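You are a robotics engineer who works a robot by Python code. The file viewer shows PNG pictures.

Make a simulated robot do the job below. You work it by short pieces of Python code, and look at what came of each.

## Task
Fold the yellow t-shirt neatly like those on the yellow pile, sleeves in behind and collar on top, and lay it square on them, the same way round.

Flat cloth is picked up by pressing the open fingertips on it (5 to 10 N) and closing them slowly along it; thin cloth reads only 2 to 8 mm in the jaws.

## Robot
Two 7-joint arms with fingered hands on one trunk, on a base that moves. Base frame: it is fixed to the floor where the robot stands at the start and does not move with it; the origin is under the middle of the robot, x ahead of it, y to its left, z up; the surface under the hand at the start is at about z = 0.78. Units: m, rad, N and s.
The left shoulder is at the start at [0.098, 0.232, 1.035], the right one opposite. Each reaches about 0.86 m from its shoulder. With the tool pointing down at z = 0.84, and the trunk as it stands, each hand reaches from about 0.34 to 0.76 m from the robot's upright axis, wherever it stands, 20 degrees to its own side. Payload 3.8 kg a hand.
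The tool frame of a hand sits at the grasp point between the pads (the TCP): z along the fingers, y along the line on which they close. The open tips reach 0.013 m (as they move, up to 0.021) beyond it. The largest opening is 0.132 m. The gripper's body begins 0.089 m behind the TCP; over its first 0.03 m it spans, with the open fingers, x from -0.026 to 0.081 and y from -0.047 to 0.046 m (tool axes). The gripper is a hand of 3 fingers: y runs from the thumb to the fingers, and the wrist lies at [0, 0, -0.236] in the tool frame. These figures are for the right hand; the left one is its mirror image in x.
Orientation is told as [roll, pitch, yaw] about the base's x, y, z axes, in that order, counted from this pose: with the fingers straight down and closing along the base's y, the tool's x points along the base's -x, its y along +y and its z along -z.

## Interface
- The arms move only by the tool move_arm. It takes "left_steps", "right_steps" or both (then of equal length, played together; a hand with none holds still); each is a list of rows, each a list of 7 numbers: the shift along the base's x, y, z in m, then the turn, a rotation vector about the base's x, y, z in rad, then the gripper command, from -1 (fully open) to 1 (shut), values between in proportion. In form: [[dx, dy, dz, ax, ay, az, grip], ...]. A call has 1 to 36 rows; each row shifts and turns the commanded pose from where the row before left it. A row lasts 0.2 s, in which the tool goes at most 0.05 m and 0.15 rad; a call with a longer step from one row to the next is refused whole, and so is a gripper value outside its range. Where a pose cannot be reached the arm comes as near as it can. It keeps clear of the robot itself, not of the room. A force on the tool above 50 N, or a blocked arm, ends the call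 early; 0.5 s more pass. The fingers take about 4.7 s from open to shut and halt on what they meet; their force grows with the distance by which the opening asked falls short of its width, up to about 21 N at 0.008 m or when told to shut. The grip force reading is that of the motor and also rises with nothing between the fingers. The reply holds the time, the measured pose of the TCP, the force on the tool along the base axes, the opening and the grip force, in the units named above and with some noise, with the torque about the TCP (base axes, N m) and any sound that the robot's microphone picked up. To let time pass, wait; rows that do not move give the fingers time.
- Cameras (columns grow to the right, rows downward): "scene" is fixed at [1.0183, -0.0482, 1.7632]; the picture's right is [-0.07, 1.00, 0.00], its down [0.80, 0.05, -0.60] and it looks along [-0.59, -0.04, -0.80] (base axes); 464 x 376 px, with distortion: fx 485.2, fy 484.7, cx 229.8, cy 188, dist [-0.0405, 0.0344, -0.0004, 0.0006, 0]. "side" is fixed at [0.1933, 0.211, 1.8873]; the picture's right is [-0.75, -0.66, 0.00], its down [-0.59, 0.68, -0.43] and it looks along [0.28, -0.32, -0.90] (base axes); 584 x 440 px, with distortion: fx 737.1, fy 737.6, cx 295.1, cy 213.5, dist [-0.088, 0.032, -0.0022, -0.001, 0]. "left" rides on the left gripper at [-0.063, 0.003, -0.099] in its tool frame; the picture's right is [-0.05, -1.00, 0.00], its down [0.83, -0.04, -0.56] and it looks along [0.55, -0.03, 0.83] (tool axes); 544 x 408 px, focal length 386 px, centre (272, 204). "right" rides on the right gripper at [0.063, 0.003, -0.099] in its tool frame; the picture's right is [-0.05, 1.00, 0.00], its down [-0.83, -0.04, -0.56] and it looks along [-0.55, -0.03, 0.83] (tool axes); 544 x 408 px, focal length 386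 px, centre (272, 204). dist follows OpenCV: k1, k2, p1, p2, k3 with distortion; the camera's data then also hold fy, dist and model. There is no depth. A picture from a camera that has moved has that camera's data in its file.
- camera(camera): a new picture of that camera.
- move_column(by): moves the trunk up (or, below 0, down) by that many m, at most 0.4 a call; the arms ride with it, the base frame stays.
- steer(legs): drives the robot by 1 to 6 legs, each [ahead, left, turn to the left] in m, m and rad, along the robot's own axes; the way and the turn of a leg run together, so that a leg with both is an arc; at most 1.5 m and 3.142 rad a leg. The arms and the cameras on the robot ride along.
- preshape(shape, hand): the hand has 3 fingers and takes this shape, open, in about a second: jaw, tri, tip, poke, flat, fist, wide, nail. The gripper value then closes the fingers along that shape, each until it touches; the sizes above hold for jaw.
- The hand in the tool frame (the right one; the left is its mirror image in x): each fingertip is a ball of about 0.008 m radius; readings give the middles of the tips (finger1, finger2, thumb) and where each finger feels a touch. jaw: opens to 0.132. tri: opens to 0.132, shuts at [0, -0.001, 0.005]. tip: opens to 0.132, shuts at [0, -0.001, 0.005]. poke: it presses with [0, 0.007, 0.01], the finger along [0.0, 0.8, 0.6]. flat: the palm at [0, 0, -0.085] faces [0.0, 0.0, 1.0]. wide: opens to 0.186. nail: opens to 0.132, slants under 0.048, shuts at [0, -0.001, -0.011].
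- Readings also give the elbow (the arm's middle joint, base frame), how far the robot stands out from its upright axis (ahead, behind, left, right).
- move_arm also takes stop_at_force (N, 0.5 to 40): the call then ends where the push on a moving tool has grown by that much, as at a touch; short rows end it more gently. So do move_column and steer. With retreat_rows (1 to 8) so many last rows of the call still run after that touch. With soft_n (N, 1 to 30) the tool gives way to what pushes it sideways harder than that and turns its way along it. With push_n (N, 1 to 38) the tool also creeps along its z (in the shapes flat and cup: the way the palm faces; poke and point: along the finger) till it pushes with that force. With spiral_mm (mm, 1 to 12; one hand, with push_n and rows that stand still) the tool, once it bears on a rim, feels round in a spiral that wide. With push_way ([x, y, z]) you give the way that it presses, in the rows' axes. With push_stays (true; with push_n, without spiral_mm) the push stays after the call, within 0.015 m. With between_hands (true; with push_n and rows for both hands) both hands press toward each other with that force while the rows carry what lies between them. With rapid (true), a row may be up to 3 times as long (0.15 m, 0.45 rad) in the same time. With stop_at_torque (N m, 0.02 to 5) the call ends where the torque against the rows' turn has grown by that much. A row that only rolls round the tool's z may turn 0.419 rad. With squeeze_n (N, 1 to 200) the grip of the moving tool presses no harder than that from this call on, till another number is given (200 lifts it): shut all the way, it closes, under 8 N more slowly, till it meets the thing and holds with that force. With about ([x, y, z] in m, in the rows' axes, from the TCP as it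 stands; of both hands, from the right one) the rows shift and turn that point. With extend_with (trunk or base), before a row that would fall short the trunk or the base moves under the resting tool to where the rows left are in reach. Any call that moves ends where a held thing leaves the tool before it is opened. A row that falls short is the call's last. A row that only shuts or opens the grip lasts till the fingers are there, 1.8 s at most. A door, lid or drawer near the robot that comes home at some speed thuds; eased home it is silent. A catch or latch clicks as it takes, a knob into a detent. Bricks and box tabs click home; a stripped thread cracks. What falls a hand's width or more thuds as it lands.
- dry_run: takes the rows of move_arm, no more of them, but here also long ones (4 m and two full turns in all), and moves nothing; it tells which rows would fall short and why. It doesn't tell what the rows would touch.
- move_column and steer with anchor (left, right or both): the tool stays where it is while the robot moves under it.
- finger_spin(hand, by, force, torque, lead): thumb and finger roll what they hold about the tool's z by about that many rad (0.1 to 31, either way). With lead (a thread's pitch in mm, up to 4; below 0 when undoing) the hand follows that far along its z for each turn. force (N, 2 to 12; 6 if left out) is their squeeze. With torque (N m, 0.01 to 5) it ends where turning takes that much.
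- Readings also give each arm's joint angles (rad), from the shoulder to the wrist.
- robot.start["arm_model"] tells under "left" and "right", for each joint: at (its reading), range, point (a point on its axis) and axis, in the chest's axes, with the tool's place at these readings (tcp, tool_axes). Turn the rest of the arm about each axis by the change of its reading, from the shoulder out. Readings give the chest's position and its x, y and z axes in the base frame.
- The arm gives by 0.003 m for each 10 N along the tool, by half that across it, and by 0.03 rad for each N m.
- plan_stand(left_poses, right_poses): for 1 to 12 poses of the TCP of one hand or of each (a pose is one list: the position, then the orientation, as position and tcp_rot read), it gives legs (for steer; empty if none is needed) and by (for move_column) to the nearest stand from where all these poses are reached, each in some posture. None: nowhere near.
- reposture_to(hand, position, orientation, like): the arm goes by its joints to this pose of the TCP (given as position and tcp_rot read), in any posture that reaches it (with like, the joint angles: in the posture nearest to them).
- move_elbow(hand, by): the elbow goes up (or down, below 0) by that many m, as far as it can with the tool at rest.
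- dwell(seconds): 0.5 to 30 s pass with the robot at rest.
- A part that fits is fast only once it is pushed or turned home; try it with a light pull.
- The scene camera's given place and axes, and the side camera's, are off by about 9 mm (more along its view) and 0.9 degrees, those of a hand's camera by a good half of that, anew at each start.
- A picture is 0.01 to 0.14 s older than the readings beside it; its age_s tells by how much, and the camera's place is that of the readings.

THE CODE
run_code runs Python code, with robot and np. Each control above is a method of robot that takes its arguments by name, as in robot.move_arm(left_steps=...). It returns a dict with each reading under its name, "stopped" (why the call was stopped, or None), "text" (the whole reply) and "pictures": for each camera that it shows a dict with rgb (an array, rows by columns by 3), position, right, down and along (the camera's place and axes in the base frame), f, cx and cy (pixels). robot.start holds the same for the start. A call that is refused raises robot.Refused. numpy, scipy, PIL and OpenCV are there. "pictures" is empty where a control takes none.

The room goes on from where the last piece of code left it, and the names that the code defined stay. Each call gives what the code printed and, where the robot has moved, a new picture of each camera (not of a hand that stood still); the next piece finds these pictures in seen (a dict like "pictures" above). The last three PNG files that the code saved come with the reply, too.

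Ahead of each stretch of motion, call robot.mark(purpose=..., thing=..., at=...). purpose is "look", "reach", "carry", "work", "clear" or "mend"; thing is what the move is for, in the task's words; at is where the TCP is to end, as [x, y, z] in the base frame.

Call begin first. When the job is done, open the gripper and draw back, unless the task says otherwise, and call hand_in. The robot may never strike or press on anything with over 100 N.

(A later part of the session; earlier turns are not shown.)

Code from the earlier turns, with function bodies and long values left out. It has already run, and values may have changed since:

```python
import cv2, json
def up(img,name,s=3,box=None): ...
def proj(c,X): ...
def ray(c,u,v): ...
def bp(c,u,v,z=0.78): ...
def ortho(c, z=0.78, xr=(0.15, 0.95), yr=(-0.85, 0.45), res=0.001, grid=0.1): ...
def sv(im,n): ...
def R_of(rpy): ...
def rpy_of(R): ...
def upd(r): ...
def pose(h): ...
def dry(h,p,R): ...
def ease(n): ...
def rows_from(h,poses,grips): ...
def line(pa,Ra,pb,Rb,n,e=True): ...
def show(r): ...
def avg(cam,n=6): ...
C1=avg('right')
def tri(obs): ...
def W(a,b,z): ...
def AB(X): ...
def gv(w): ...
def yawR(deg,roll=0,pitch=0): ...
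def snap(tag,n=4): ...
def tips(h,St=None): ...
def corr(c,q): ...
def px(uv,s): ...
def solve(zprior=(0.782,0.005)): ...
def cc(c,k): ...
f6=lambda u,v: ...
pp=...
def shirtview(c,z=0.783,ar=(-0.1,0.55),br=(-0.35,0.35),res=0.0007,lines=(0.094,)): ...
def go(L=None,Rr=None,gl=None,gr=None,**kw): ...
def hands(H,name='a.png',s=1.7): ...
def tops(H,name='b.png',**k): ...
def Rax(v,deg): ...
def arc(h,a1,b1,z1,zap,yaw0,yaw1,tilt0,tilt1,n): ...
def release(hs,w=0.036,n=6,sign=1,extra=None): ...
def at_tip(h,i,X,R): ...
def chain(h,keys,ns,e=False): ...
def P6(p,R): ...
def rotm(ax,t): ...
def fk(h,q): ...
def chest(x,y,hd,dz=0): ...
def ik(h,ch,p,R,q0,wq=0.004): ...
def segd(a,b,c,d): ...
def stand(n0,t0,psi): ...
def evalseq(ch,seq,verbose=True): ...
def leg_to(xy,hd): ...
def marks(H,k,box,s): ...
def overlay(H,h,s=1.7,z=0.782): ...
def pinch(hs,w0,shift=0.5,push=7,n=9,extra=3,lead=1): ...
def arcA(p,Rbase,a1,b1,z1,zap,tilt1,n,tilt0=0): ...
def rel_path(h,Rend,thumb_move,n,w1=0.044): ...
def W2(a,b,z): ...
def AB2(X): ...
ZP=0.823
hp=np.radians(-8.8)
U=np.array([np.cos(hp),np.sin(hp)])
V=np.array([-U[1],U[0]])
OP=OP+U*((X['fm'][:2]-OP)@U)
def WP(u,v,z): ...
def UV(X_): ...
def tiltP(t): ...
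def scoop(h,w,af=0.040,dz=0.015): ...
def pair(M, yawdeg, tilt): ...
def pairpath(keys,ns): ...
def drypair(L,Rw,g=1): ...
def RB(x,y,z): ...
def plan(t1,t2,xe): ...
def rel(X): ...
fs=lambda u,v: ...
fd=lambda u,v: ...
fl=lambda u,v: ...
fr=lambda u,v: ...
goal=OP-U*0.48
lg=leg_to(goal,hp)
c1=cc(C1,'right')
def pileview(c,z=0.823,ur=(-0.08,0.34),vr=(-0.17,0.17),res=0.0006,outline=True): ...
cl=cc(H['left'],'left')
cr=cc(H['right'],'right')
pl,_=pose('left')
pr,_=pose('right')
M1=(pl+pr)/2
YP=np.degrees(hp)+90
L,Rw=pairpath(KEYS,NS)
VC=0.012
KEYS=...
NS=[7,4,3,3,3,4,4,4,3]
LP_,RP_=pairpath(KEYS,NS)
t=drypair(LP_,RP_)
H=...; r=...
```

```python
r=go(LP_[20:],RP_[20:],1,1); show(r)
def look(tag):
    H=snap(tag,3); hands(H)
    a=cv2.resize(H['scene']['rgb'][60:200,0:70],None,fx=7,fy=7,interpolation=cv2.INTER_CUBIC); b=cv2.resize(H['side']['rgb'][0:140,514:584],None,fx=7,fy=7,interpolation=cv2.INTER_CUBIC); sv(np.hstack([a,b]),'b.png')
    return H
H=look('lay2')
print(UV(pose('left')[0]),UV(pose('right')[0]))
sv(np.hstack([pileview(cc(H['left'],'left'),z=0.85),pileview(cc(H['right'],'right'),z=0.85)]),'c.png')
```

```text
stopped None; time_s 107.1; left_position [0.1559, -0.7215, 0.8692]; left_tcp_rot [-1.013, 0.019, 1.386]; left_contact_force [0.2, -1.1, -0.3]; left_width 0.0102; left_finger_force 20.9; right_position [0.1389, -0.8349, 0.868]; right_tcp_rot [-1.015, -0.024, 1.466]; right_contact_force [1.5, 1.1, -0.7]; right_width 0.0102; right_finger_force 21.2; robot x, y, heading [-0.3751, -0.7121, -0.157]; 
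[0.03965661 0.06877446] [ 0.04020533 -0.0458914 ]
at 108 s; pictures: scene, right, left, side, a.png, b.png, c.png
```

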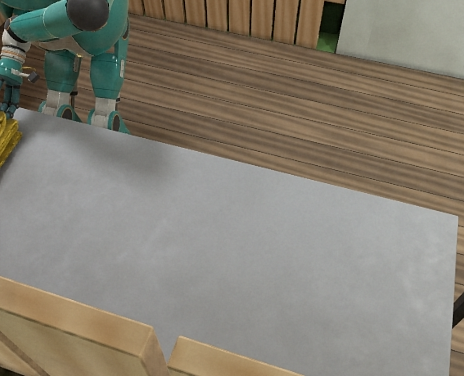

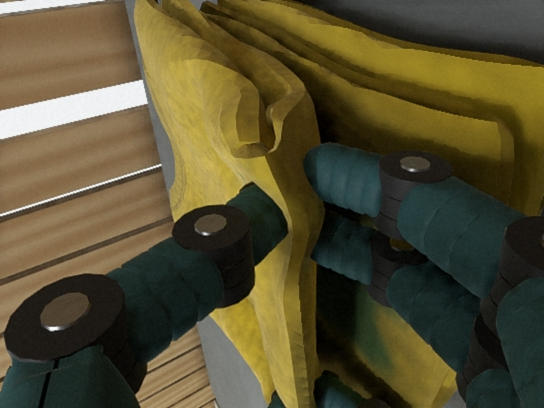

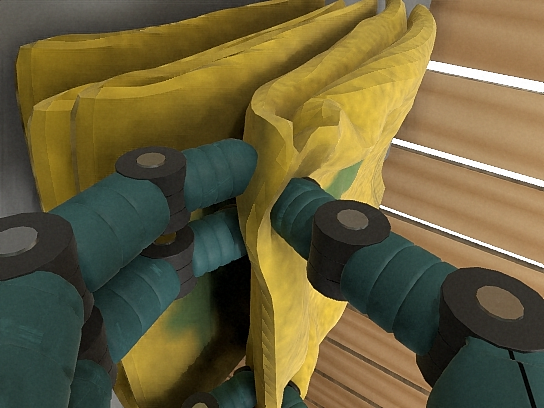

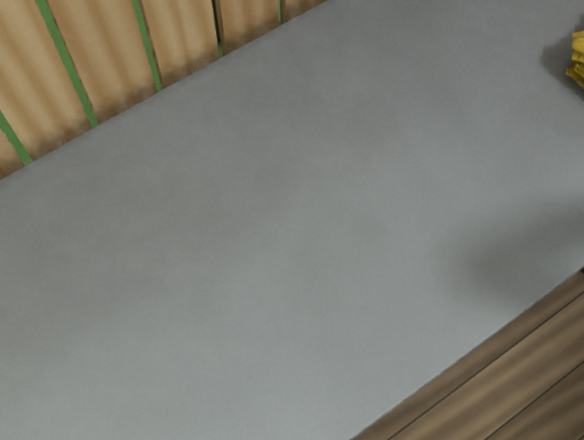

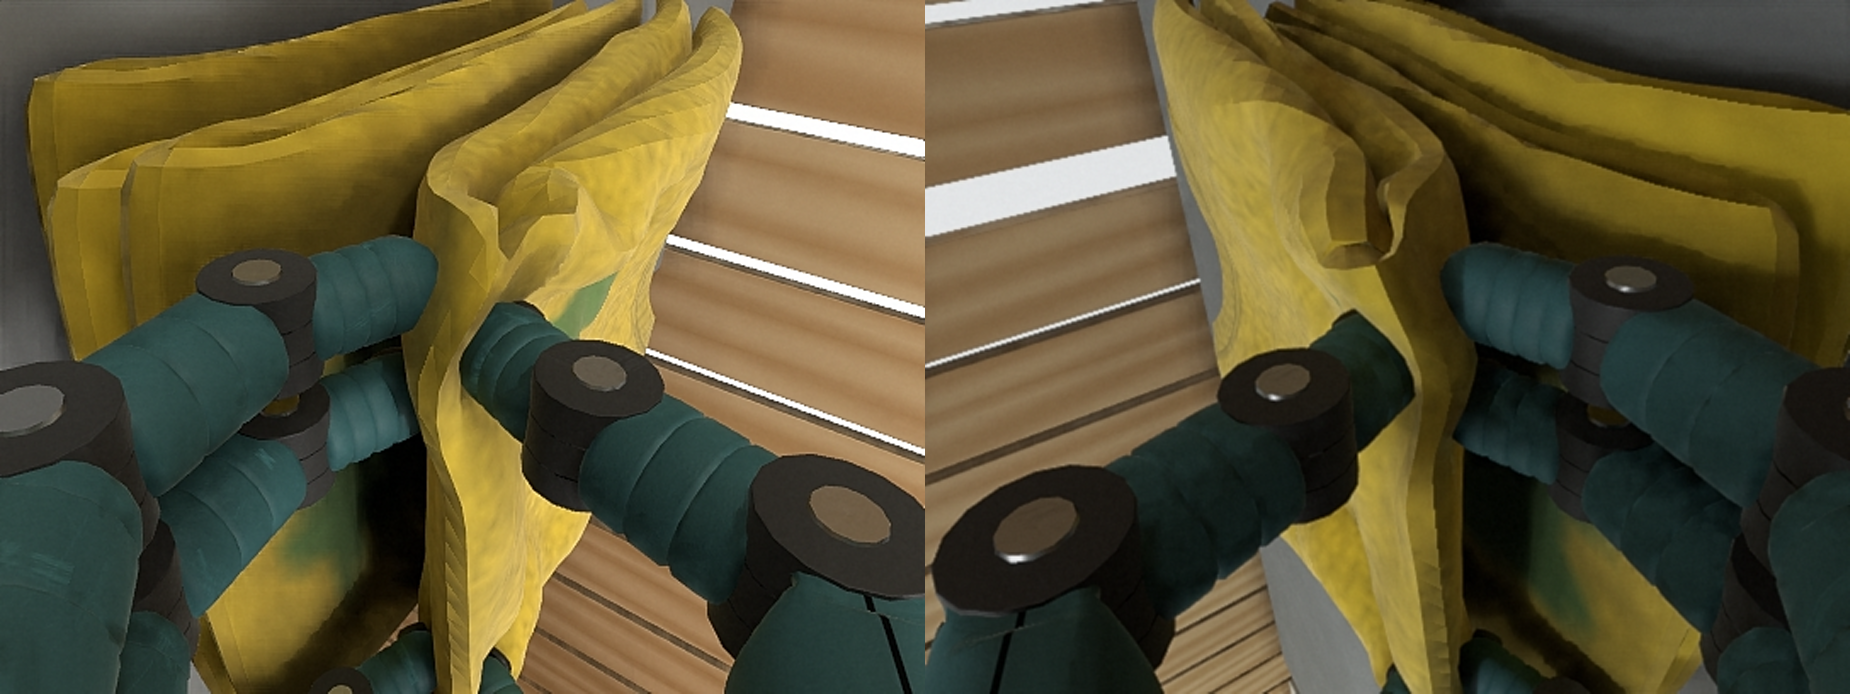

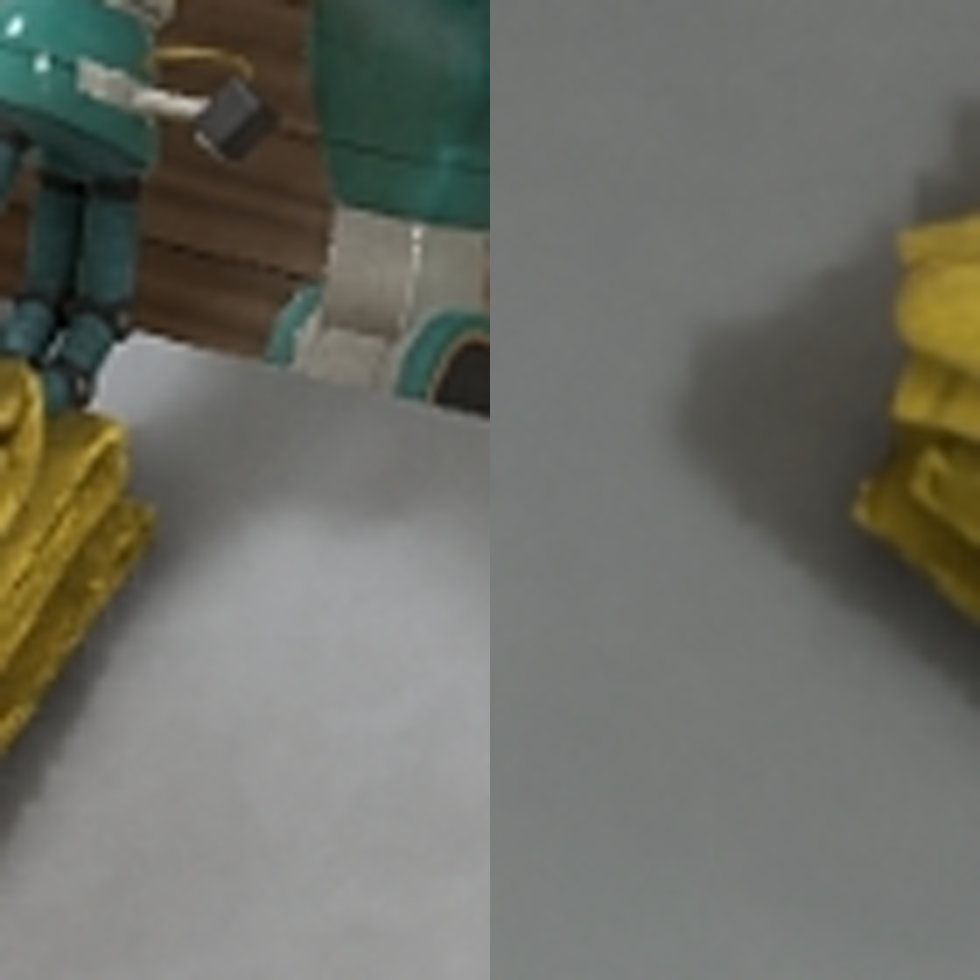

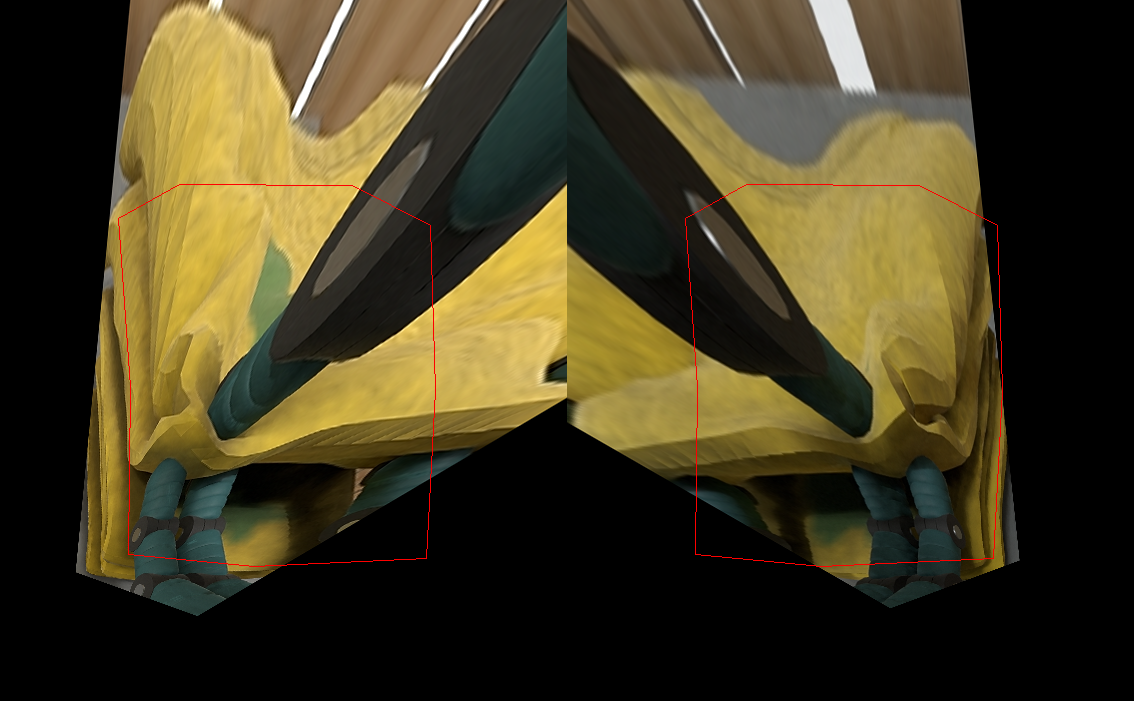

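```python
sc=cc(H['scene'],'scene'); sd=cc(H['side'],'side'); cl=cc(H['left'],'left'); cr=cc(H['right'],'right')
fd=lambda u,v:(514+(u-490)/7-.5,v/7-.5); fs=lambda u,v:(u/7-.5,60+v/7-.5)
def rp(nm,o):
    X,e=tri(o); print(nm,UV(X).round(4),X[2].round(4),e)
rp('hem corner L',[(sd,fd(893,412)),(cl,fl(672,0))])
rp('shoulder L',[(sd,fd(903,325)),(cl,fl(720,8))])
rp('pile top shoulder L',[(sd,fd(925,462)),(c1,pp['shl'])])
rp('pile top fold L',[(sc,fs(120,435)),(cl,fl(135,160))])
rp('pile top fold L lower',[(sc,fs(128,470)),(cl,fl(60,185))])
rp('pile bottom fold L',[(sc,fs(155,515)),(cl,fl(35,80))])
rp('shirt fold corner L',[(sc,fs(25,365)),(cl,fl(500,245))])
for z in(0.825,0.83,0.835): print(z,'top fold corners',UV(bp(cl,*fl(135,160),z=z)).round(3),UV(bp(cr,*fr(1790,210),z=z)).round(3),UV(bp(cl,*fl(205,625),z=z)).round(3),UV(bp(cr,*fr(1690,625),z=z)).round(3))
rp('apex mid',[(cl,fl(455,560)),(cr,fr(1425,560))])
for z in (0.85,0.86): print(z,'collar tip',UV(bp(sd,*fd(900,238),z=z)).round(3))
for h in('left','right'): print(h,[np.r_[UV(t),t[2]].round(4) for t in tips(h)])
```

```text
hem corner L [0.2155 0.106 ] 0.8416 [array([ 1.4, -1.9]), array([-3.3, -6. ])]
shoulder L [0.2258 0.1016] 0.858 [array([ 0.2, -0.2]), array([-0.4, -0.7])]
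pile top shoulder L [0.2061 0.1009] 0.8245 [array([-0.6, -1.3]), array([-2.2, -1.1])]
pile top fold L [0.0176 0.1006] 0.8298 [array([-0.1, -0. ]), array([-0.8, -1. ])]
pile top fold L lower [0.0163 0.0931] 0.808 [array([-0.7, -0.2]), array([-5.3, -5.6])]
pile bottom fold L [0.0251 0.1046] 0.7936 [array([-0.4, -0.1]), array([-3.2, -3.4])]
shirt fold corner L [0.0357 0.0934] 0.881 [array([0.8, 0.5]), array([4.9, 8.4])]
0.825 top fold corners [0.021 0.098] [ 0.015 -0.07 ] [ 0.009 -0.009] [0.005 0.026]
0.83 top fold corners [0.018 0.1  ] [ 0.012 -0.072] [ 0.006 -0.001] [0.004 0.019]
0.835 top fold corners [0.015 0.102] [ 0.01  -0.074] [0.004 0.007] [0.002 0.012]
apex mid [0.0433 0.0113] 0.8708 [array([-1., -0.]), array([-1.1,  0. ])]
0.85 collar tip [0.246 0.074]
0.86 collar tip [0.243 0.083]
left [array([0.0381, 0.0814, 0.8586]), array([0.038 , 0.0562, 0.8585]), array([0.0456, 0.0688, 0.875 ])]
right [array([ 0.0397, -0.0579,  0.8582]), array([ 0.0381, -0.0337,  0.8594]), array([ 0.0468, -0.0455,  0.8753])]
at 108 s; pictures: none, as the robot has not moved
```

```python
pl,_=pose('left'); pr,_=pose('right'); M2=(pl+pr)/2
L,Rw=pairpath([(M2,YP,-58),(WP(0.028,VC,0.866),YP,-60),(WP(0.020,VC,0.862),YP,-62)],[2,3])
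t=drypair(L,Rw); print(t)
if t.startswith('every row'):
    r=go(L,Rw,1,1); show(r)
    H=look('lay3')
    sd=cc(H['side'],'side')
    for h in('left','right'): print(h,[np.r_[UV(t),t[2]].round(4) for t in tips(h)])
```

```text
every row is in reach
stopped None; time_s 109.8; left_position [0.1368, -0.7182, 0.8632]; left_tcp_rot [-1.082, 0.016, 1.384]; left_contact_force [0.3, -1.2, -0.4]; left_width 0.0102; left_finger_force 21.0; right_position [0.1193, -0.8315, 0.8607]; right_tcp_rot [-1.086, -0.027, 1.463]; right_contact_force [1.5, 1.1, -0.9]; right_width 0.0102; right_finger_force 21.2; robot x, y, heading [-0.3751, -0.7121, -0.157]; 
left [array([0.0194, 0.0818, 0.8526]), array([0.0193, 0.0566, 0.8524]), array([0.0258, 0.0691, 0.8694])]
right [array([ 0.0204, -0.0575,  0.8508]), array([ 0.0188, -0.0332,  0.852 ]), array([ 0.0264, -0.0453,  0.8684])]
at 110 s; pictures: scene, right, left, side, a.png, b.png
```

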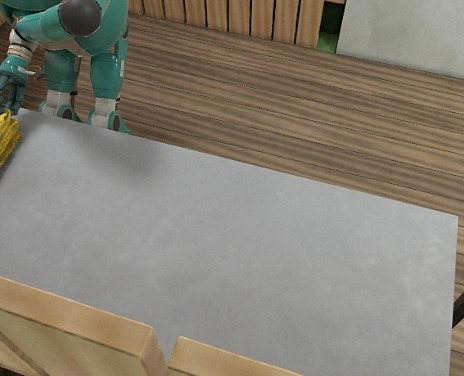

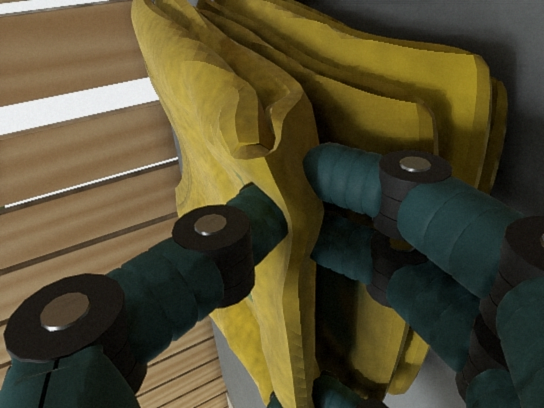

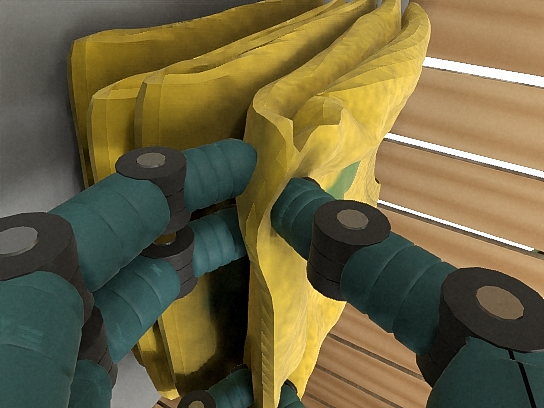

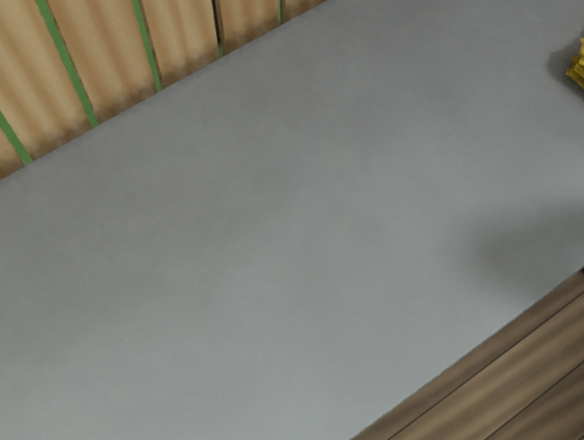

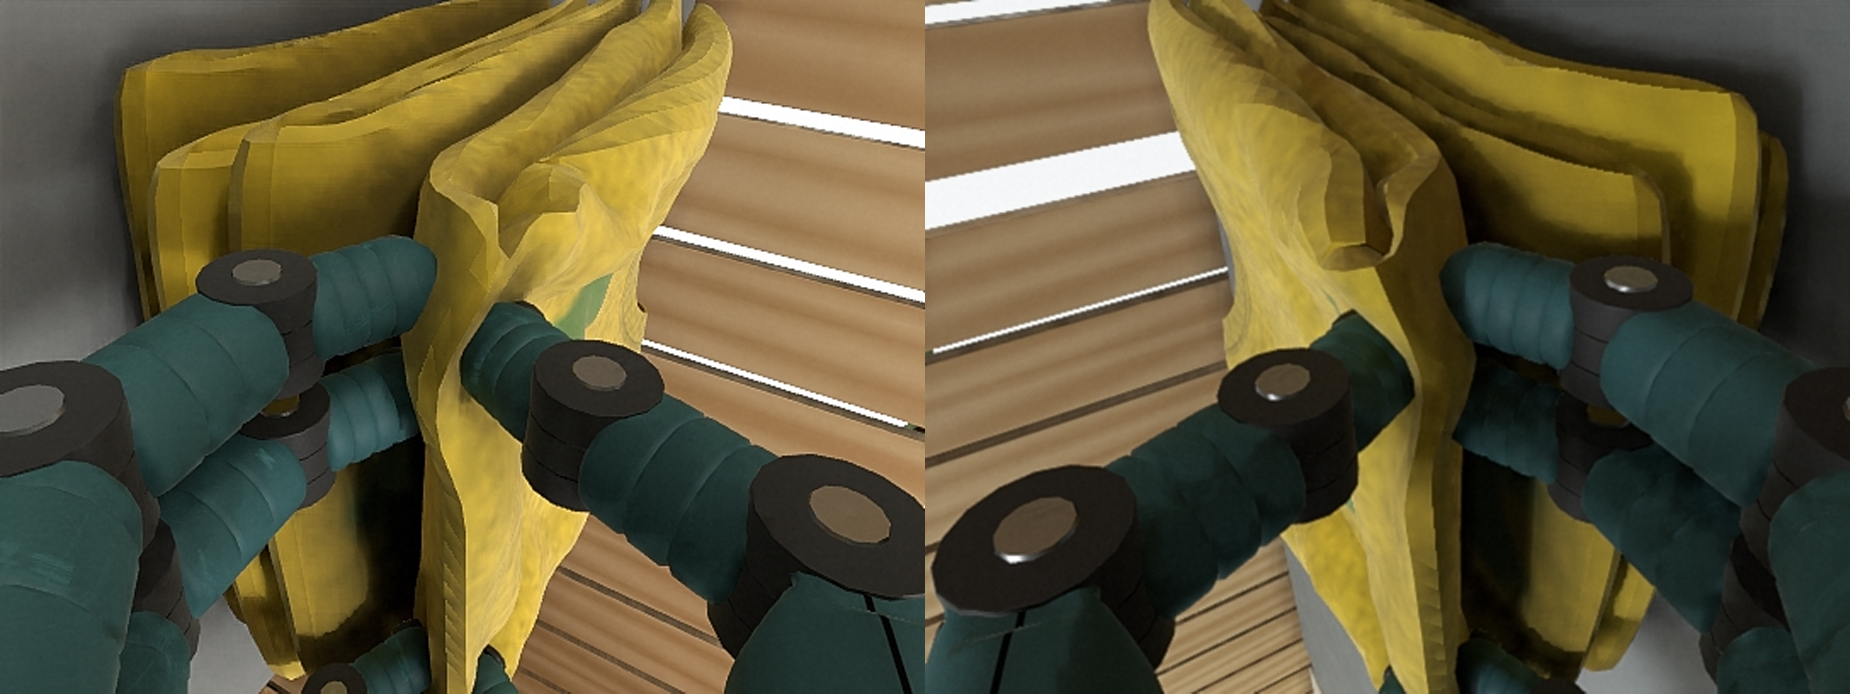

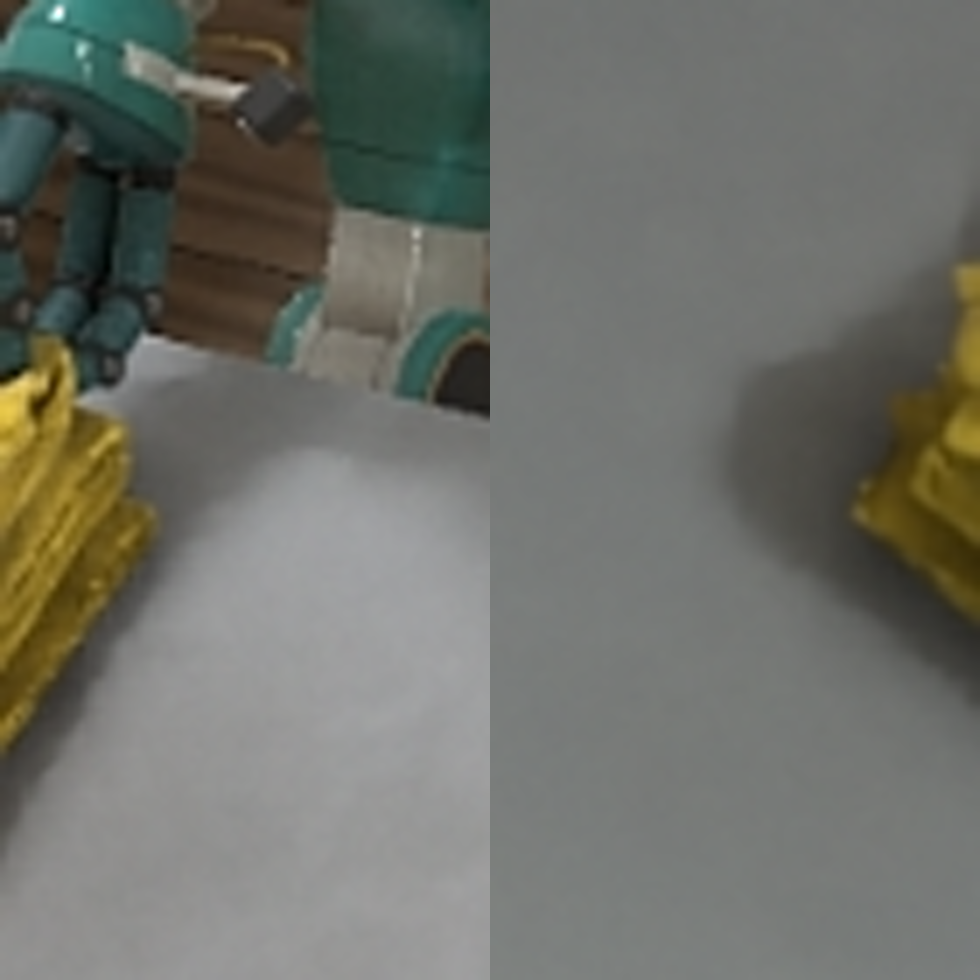

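```python
def by_fingers(h,u,z,w,R):
    v=UV(pose(h)[0])[1]
    return (WP(u,v,z)-R@np.array([0,w/2+0.008,0.0045]),R)
st=[(0.018,0.850,0.012),(0.017,0.8485,0.018),(0.015,0.847,0.024),(0.012,0.846,0.030),(0.006,0.845,0.036),(-0.001,0.8445,0.042),(-0.009,0.844,0.048),(-0.018,0.844,0.054),(-0.026,0.846,0.060)]
Rl=pose('left')[1]; Rr=pose('right')[1]
L=[by_fingers('left',u,z+0.0008,w,Rl) for u,z,w in st]; Rw=[by_fingers('right',u,z-0.0005,w,Rr) for u,z,w in st]; gs=[gv(w) for _,_,w in st]
t=robot.dry_run(left_steps=rows_from('left',L,gs),right_steps=rows_from('right',Rw,gs))['text']; print(t)
if t.startswith('every row'):
    robot.mark(purpose='clear',thing='yellow t-shirt on the yellow pile',at=list(L[-1][0]))
    r=go(L,Rw,gs,gs); show(r)
    H=look('released')
```

```text
left hand would fall short: row 7, 8, 9 (row 7: joint 1, 4 at its end (1 is at the shoulder); short by 0.003 m and 0.0 rad; the last pose is in reach with the trunk moved by 0.05 m; with extend_with the robot looks for a place from which the rows are in reach)
left fingertips at the last pose, as now bent (base frame): [[0.105, -0.701, 0.872], [0.102, -0.724, 0.872], [0.11, -0.714, 0.888]]
right fingertips at the last pose, as now bent (base frame): [[0.085, -0.838, 0.872], [0.087, -0.814, 0.873], [0.094, -0.828, 0.89]]
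at 110 s; pictures: scene, side
```

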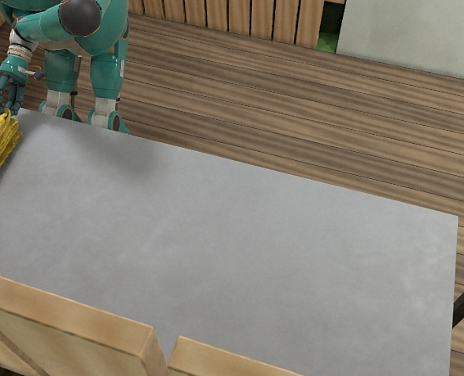

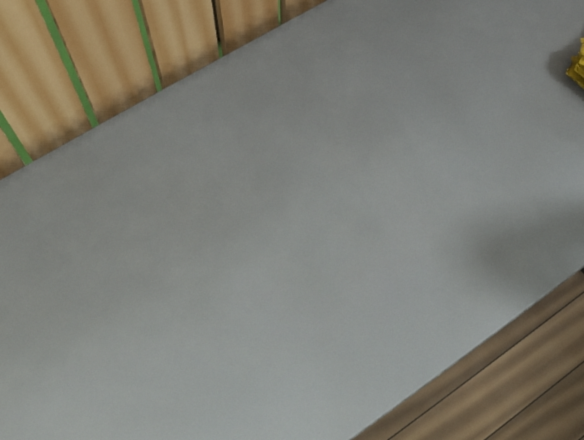

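```python
dts=[0,0,0.5,1.5,3.5,6,9,12,15]
L=[by_fingers('left',u,z+0.0008,w,Rax(V,d)@Rl) for (u,z,w),d in zip(st,dts)]; Rw=[by_fingers('right',u,z-0.0005,w,Rax(V,d)@Rr) for (u,z,w),d in zip(st,dts)]
t=robot.dry_run(left_steps=rows_from('left',L,gs),right_steps=rows_from('right',Rw,gs))['text']; print(t)
if t.startswith('every row'):
    robot.mark(purpose='clear',thing='yellow t-shirt on the yellow pile',at=list(L[-1][0]))
    r=go(L,Rw,gs,gs); show(r)
    H=look('released')
```

```text
every row is in reach
left fingertips at the last pose, as now bent (base frame): [[0.111, -0.702, 0.868], [0.108, -0.725, 0.868], [0.12, -0.715, 0.882]]
right fingertips at the last pose, as now bent (base frame): [[0.091, -0.839, 0.867], [0.093, -0.815, 0.868], [0.104, -0.829, 0.883]]
stopped None; time_s 112.0; left_position [0.1129, -0.7148, 0.878]; left_tcp_rot [-0.82, 0.024, 1.391]; left_contact_force [-0.1, 0.2, -0.1]; left_width 0.0582; left_finger_force 0.1; right_position [0.0952, -0.8278, 0.8766]; right_tcp_rot [-0.82, -0.035, 1.452]; right_contact_force [0.7, 0.0, -0.5]; right_width 0.0592; right_finger_force 0.0; robot x, y, heading [-0.3752, -0.7121, -0.157];
at 112 s; pictures: scene, right, left, side, a.png, b.png
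```

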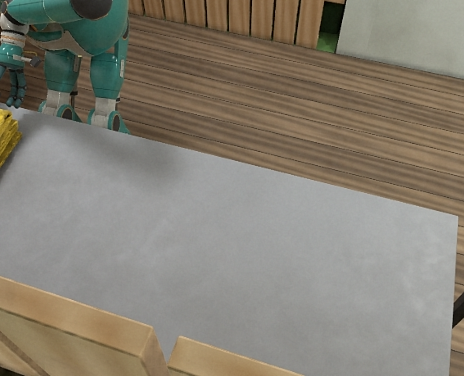

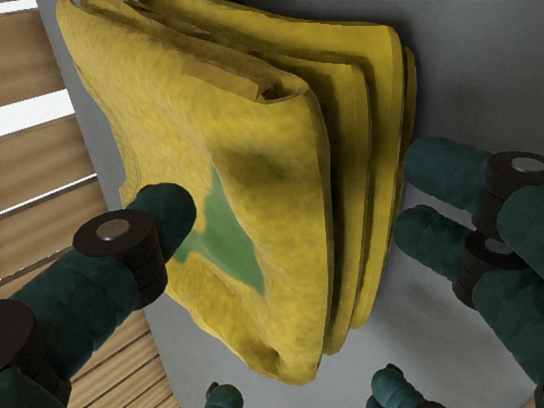

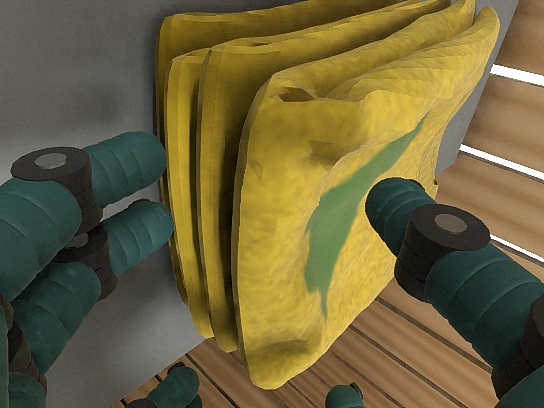

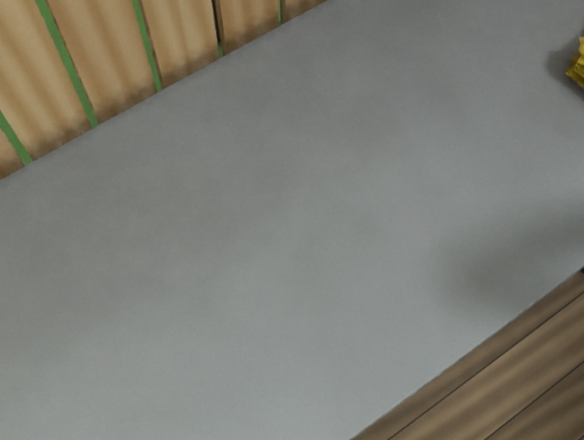

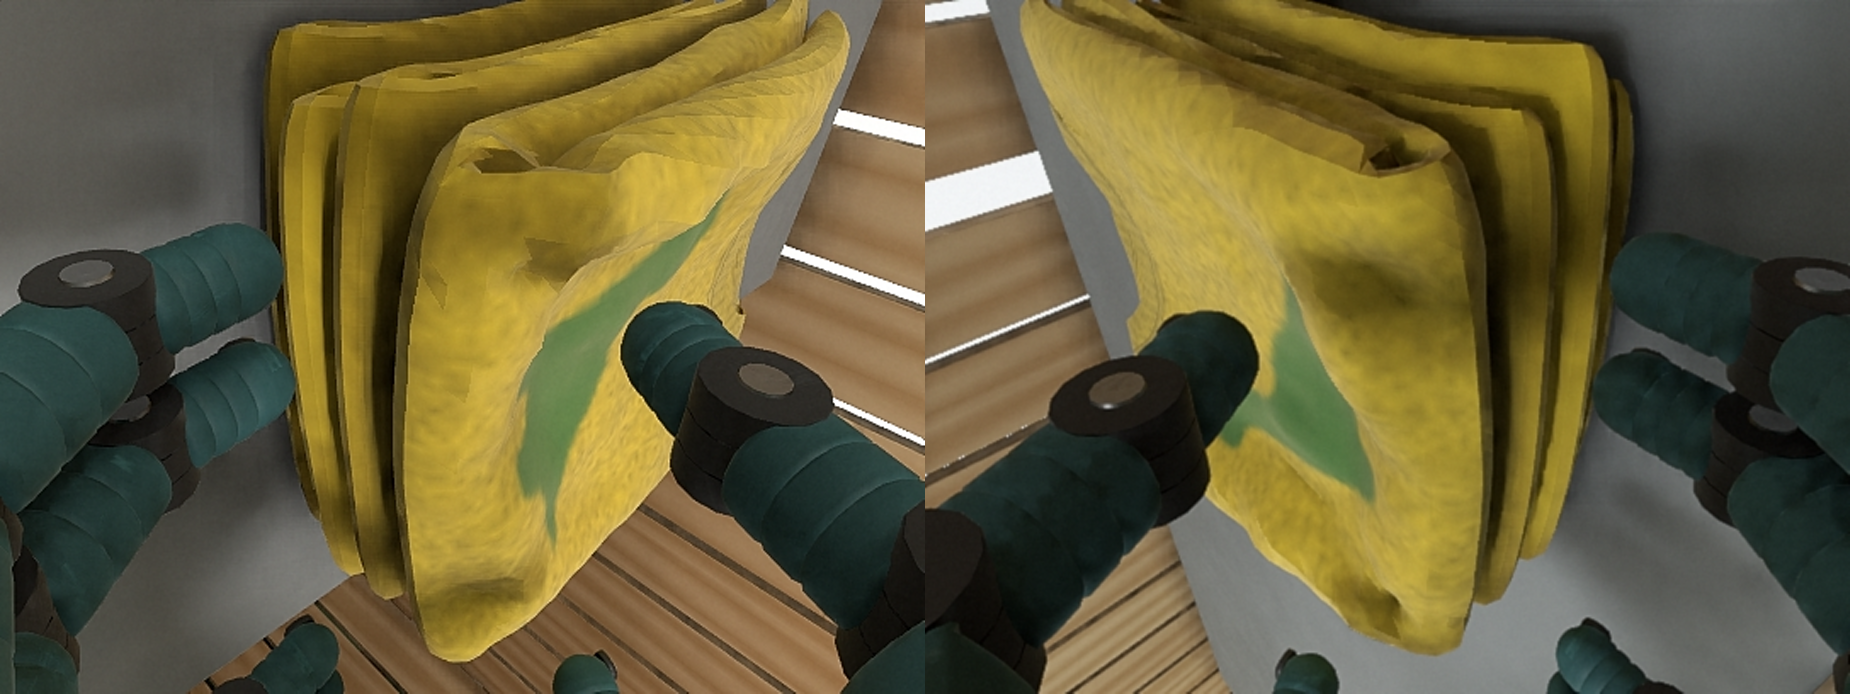

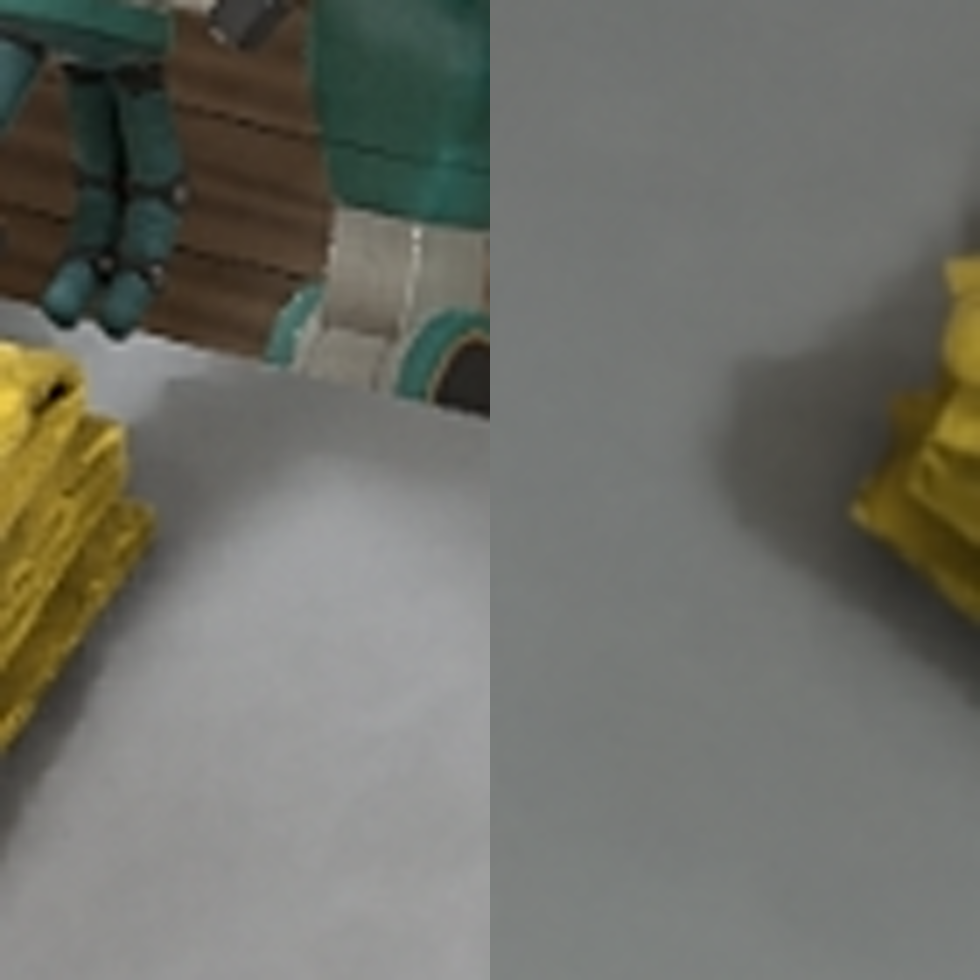

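```python
pl,Rl=pose('left'); pr,Rr=pose('right')
L=chain('left',[(WP(0.0,0.085,0.925),Rax(V,6)@Rl),(WP(0.04,0.15,1.0),tiltP(24)),(WP(0.065,0.18,1.03),tiltP(14))],[3,5,4])
Rw=chain('right',[(WP(0.0,-0.06,0.925),Rax(V,6)@Rr),(WP(0.04,-0.125,1.0),tiltP(24)),(WP(0.065,-0.155,1.03),tiltP(14))],[3,5,4])
gs=[gv(0.06)]*2+list(np.linspace(gv(0.06),-1,11)[1:])
t=robot.dry_run(left_steps=rows_from('left',L,gs),right_steps=rows_from('right',Rw,gs))['text']; print(t)
if t.startswith('every row'):
    robot.mark(purpose='clear',thing='yellow t-shirt on the yellow pile',at=list(L[-1][0]))
    r=go(L,Rw,gs,gs); show(r)
    H=look('final')
    sv(np.hstack([pileview(c1,z=0.83),pileview(cc(H['left'],'left'),z=0.86),pileview(cc(H['right'],'right'),z=0.86)]),'c.png')
```

```text
every row is in reach
left fingertips at the last pose, as now bent (base frame): [[0.166, -0.598, 1.015], [0.162, -0.621, 1.016], [0.237, -0.621, 1.035]]
right fingertips at the last pose, as now bent (base frame): [[0.11, -0.953, 1.016], [0.114, -0.93, 1.016], [0.184, -0.953, 1.035]]
stopped None; time_s 115.0; left_position [0.1985, -0.6146, 1.0296]; left_tcp_rot [-0.246, -0.005, 1.416]; left_contact_force [-0.1, -0.4, -0.2]; left_width 0.1312; left_finger_force 0.0; right_position [0.1467, -0.9471, 1.0302]; right_tcp_rot [-0.246, 0.003, 1.419]; right_contact_force [0.4, 0.0, -0.5]; right_width 0.1318; right_finger_force 0.1; robot x, y, heading [-0.3752, -0.7121, -0.157];
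at 115 s; pictures: scene, right, left, side, a.png, b.png, c.png
```

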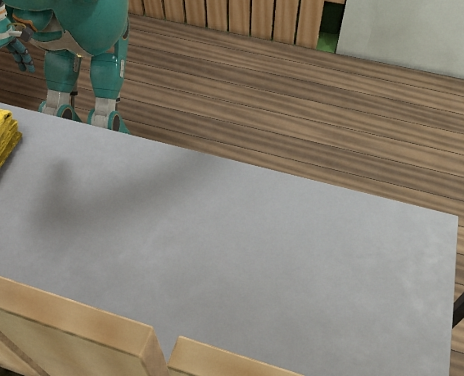

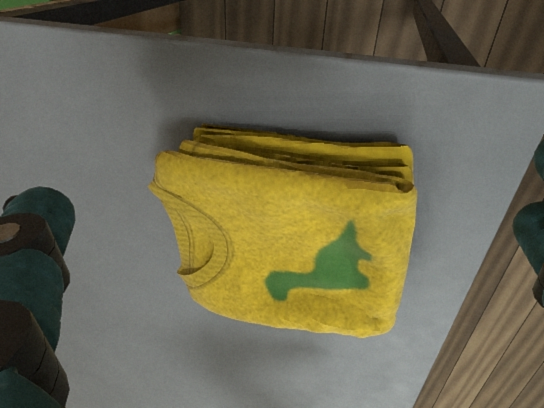

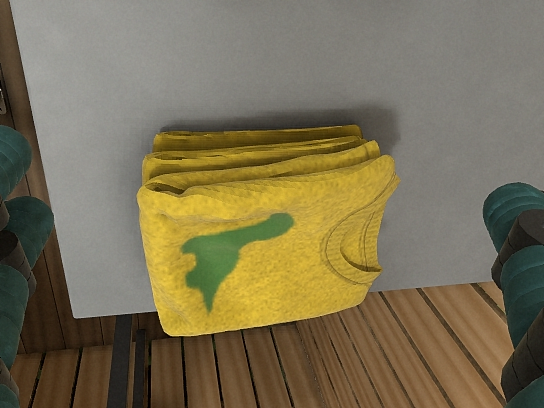

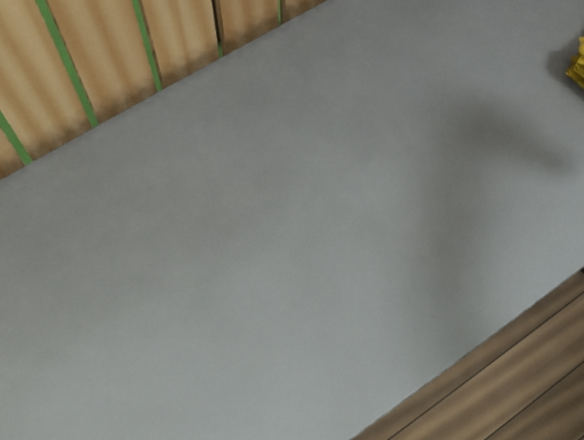

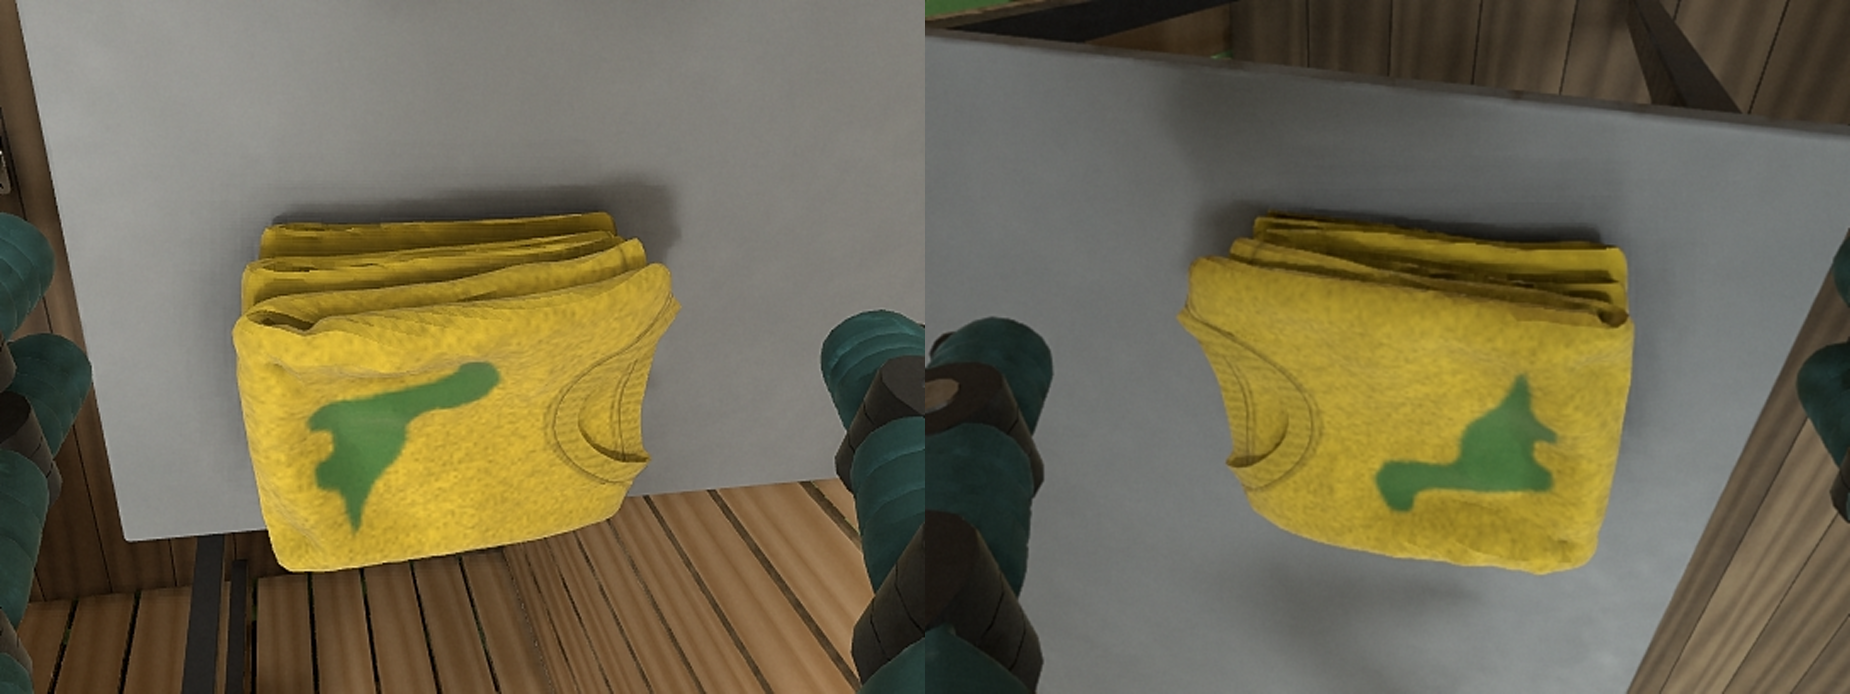

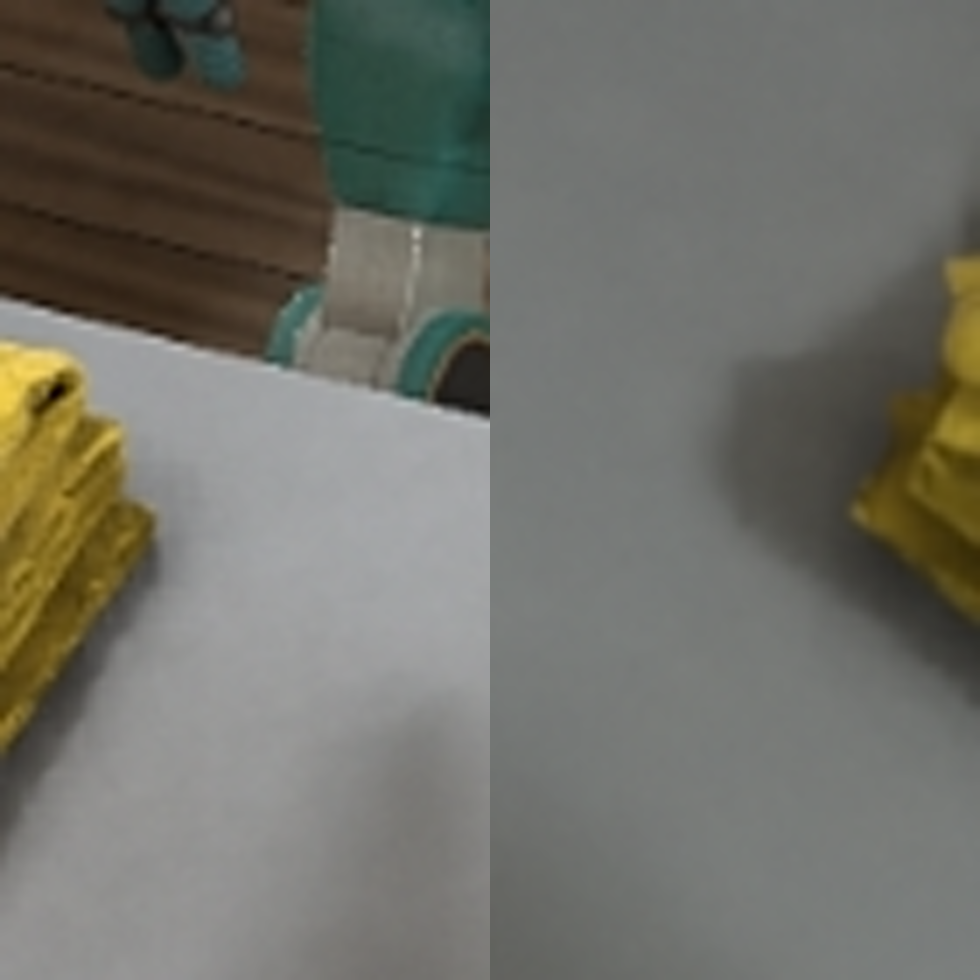

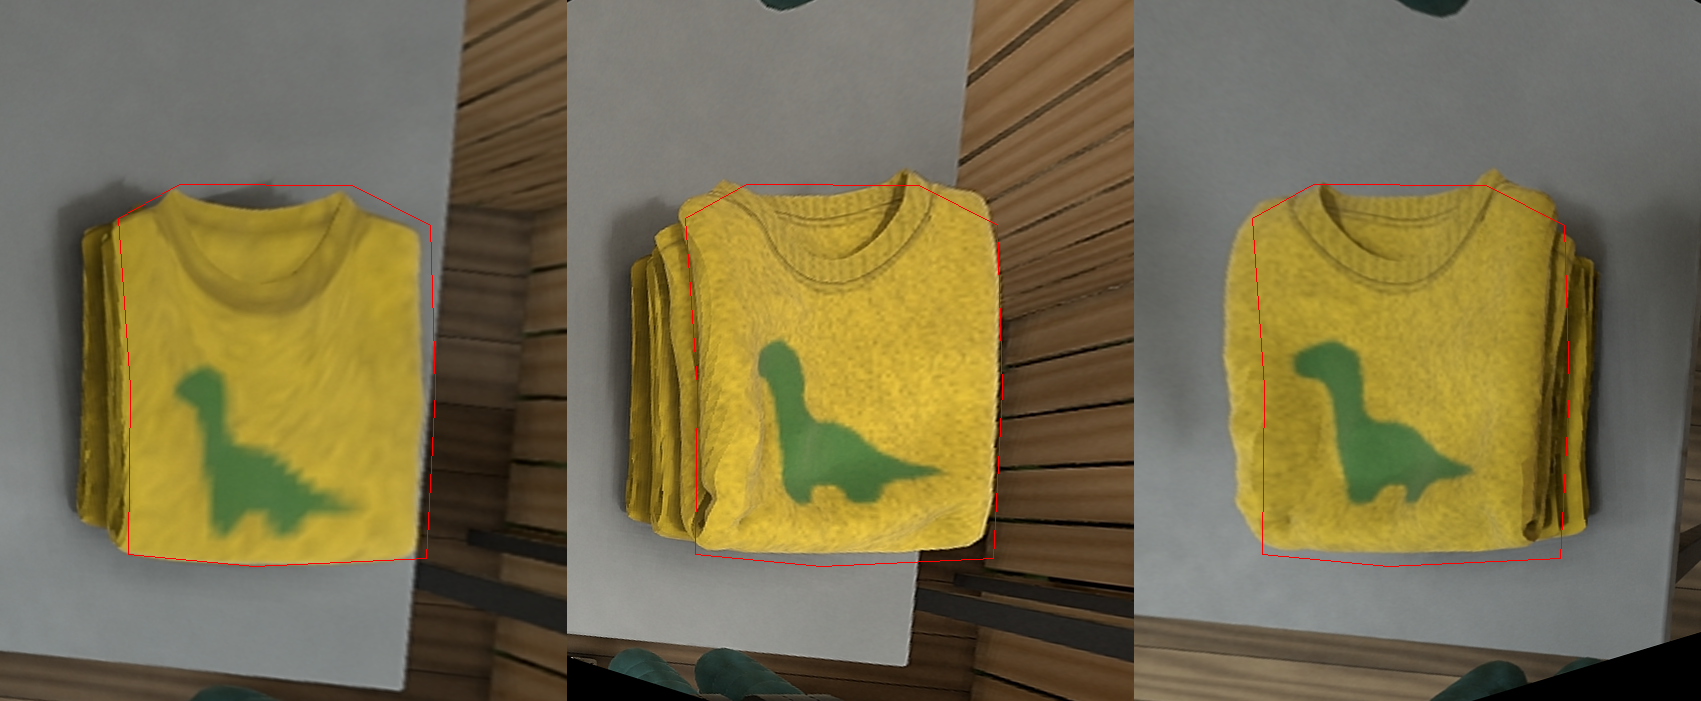

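```python
from PIL import Image
import numpy as np
ims={}
for c in ["scene","side","left","right"]:
    r=robot.camera(camera=c)
    ims[c]=r["pictures"][c]["rgb"]
print(r["text"][:1500])
def up(a,s=2):
    im=Image.fromarray(np.asarray(a).astype(np.uint8))
    return im.resize((int(im.width*s),int(im.height*s)),Image.LANCZOS)
up(ims["scene"]).save("/tmp/final_scene.png")
up(ims["side"],1.8).save("/tmp/final_side.png")
l=up(ims["left"],1.5); rr=up(ims["right"],1.5)
W=Image.new("RGB",(l.width+rr.width,l.height)); W.paste(l,(0,0)); W.paste(rr,(l.width,0)); W.save("/tmp/final_hands.png")
```

```text
taken
at 115 s; pictures: final_scene.png, final_side.png, final_hands.png
```

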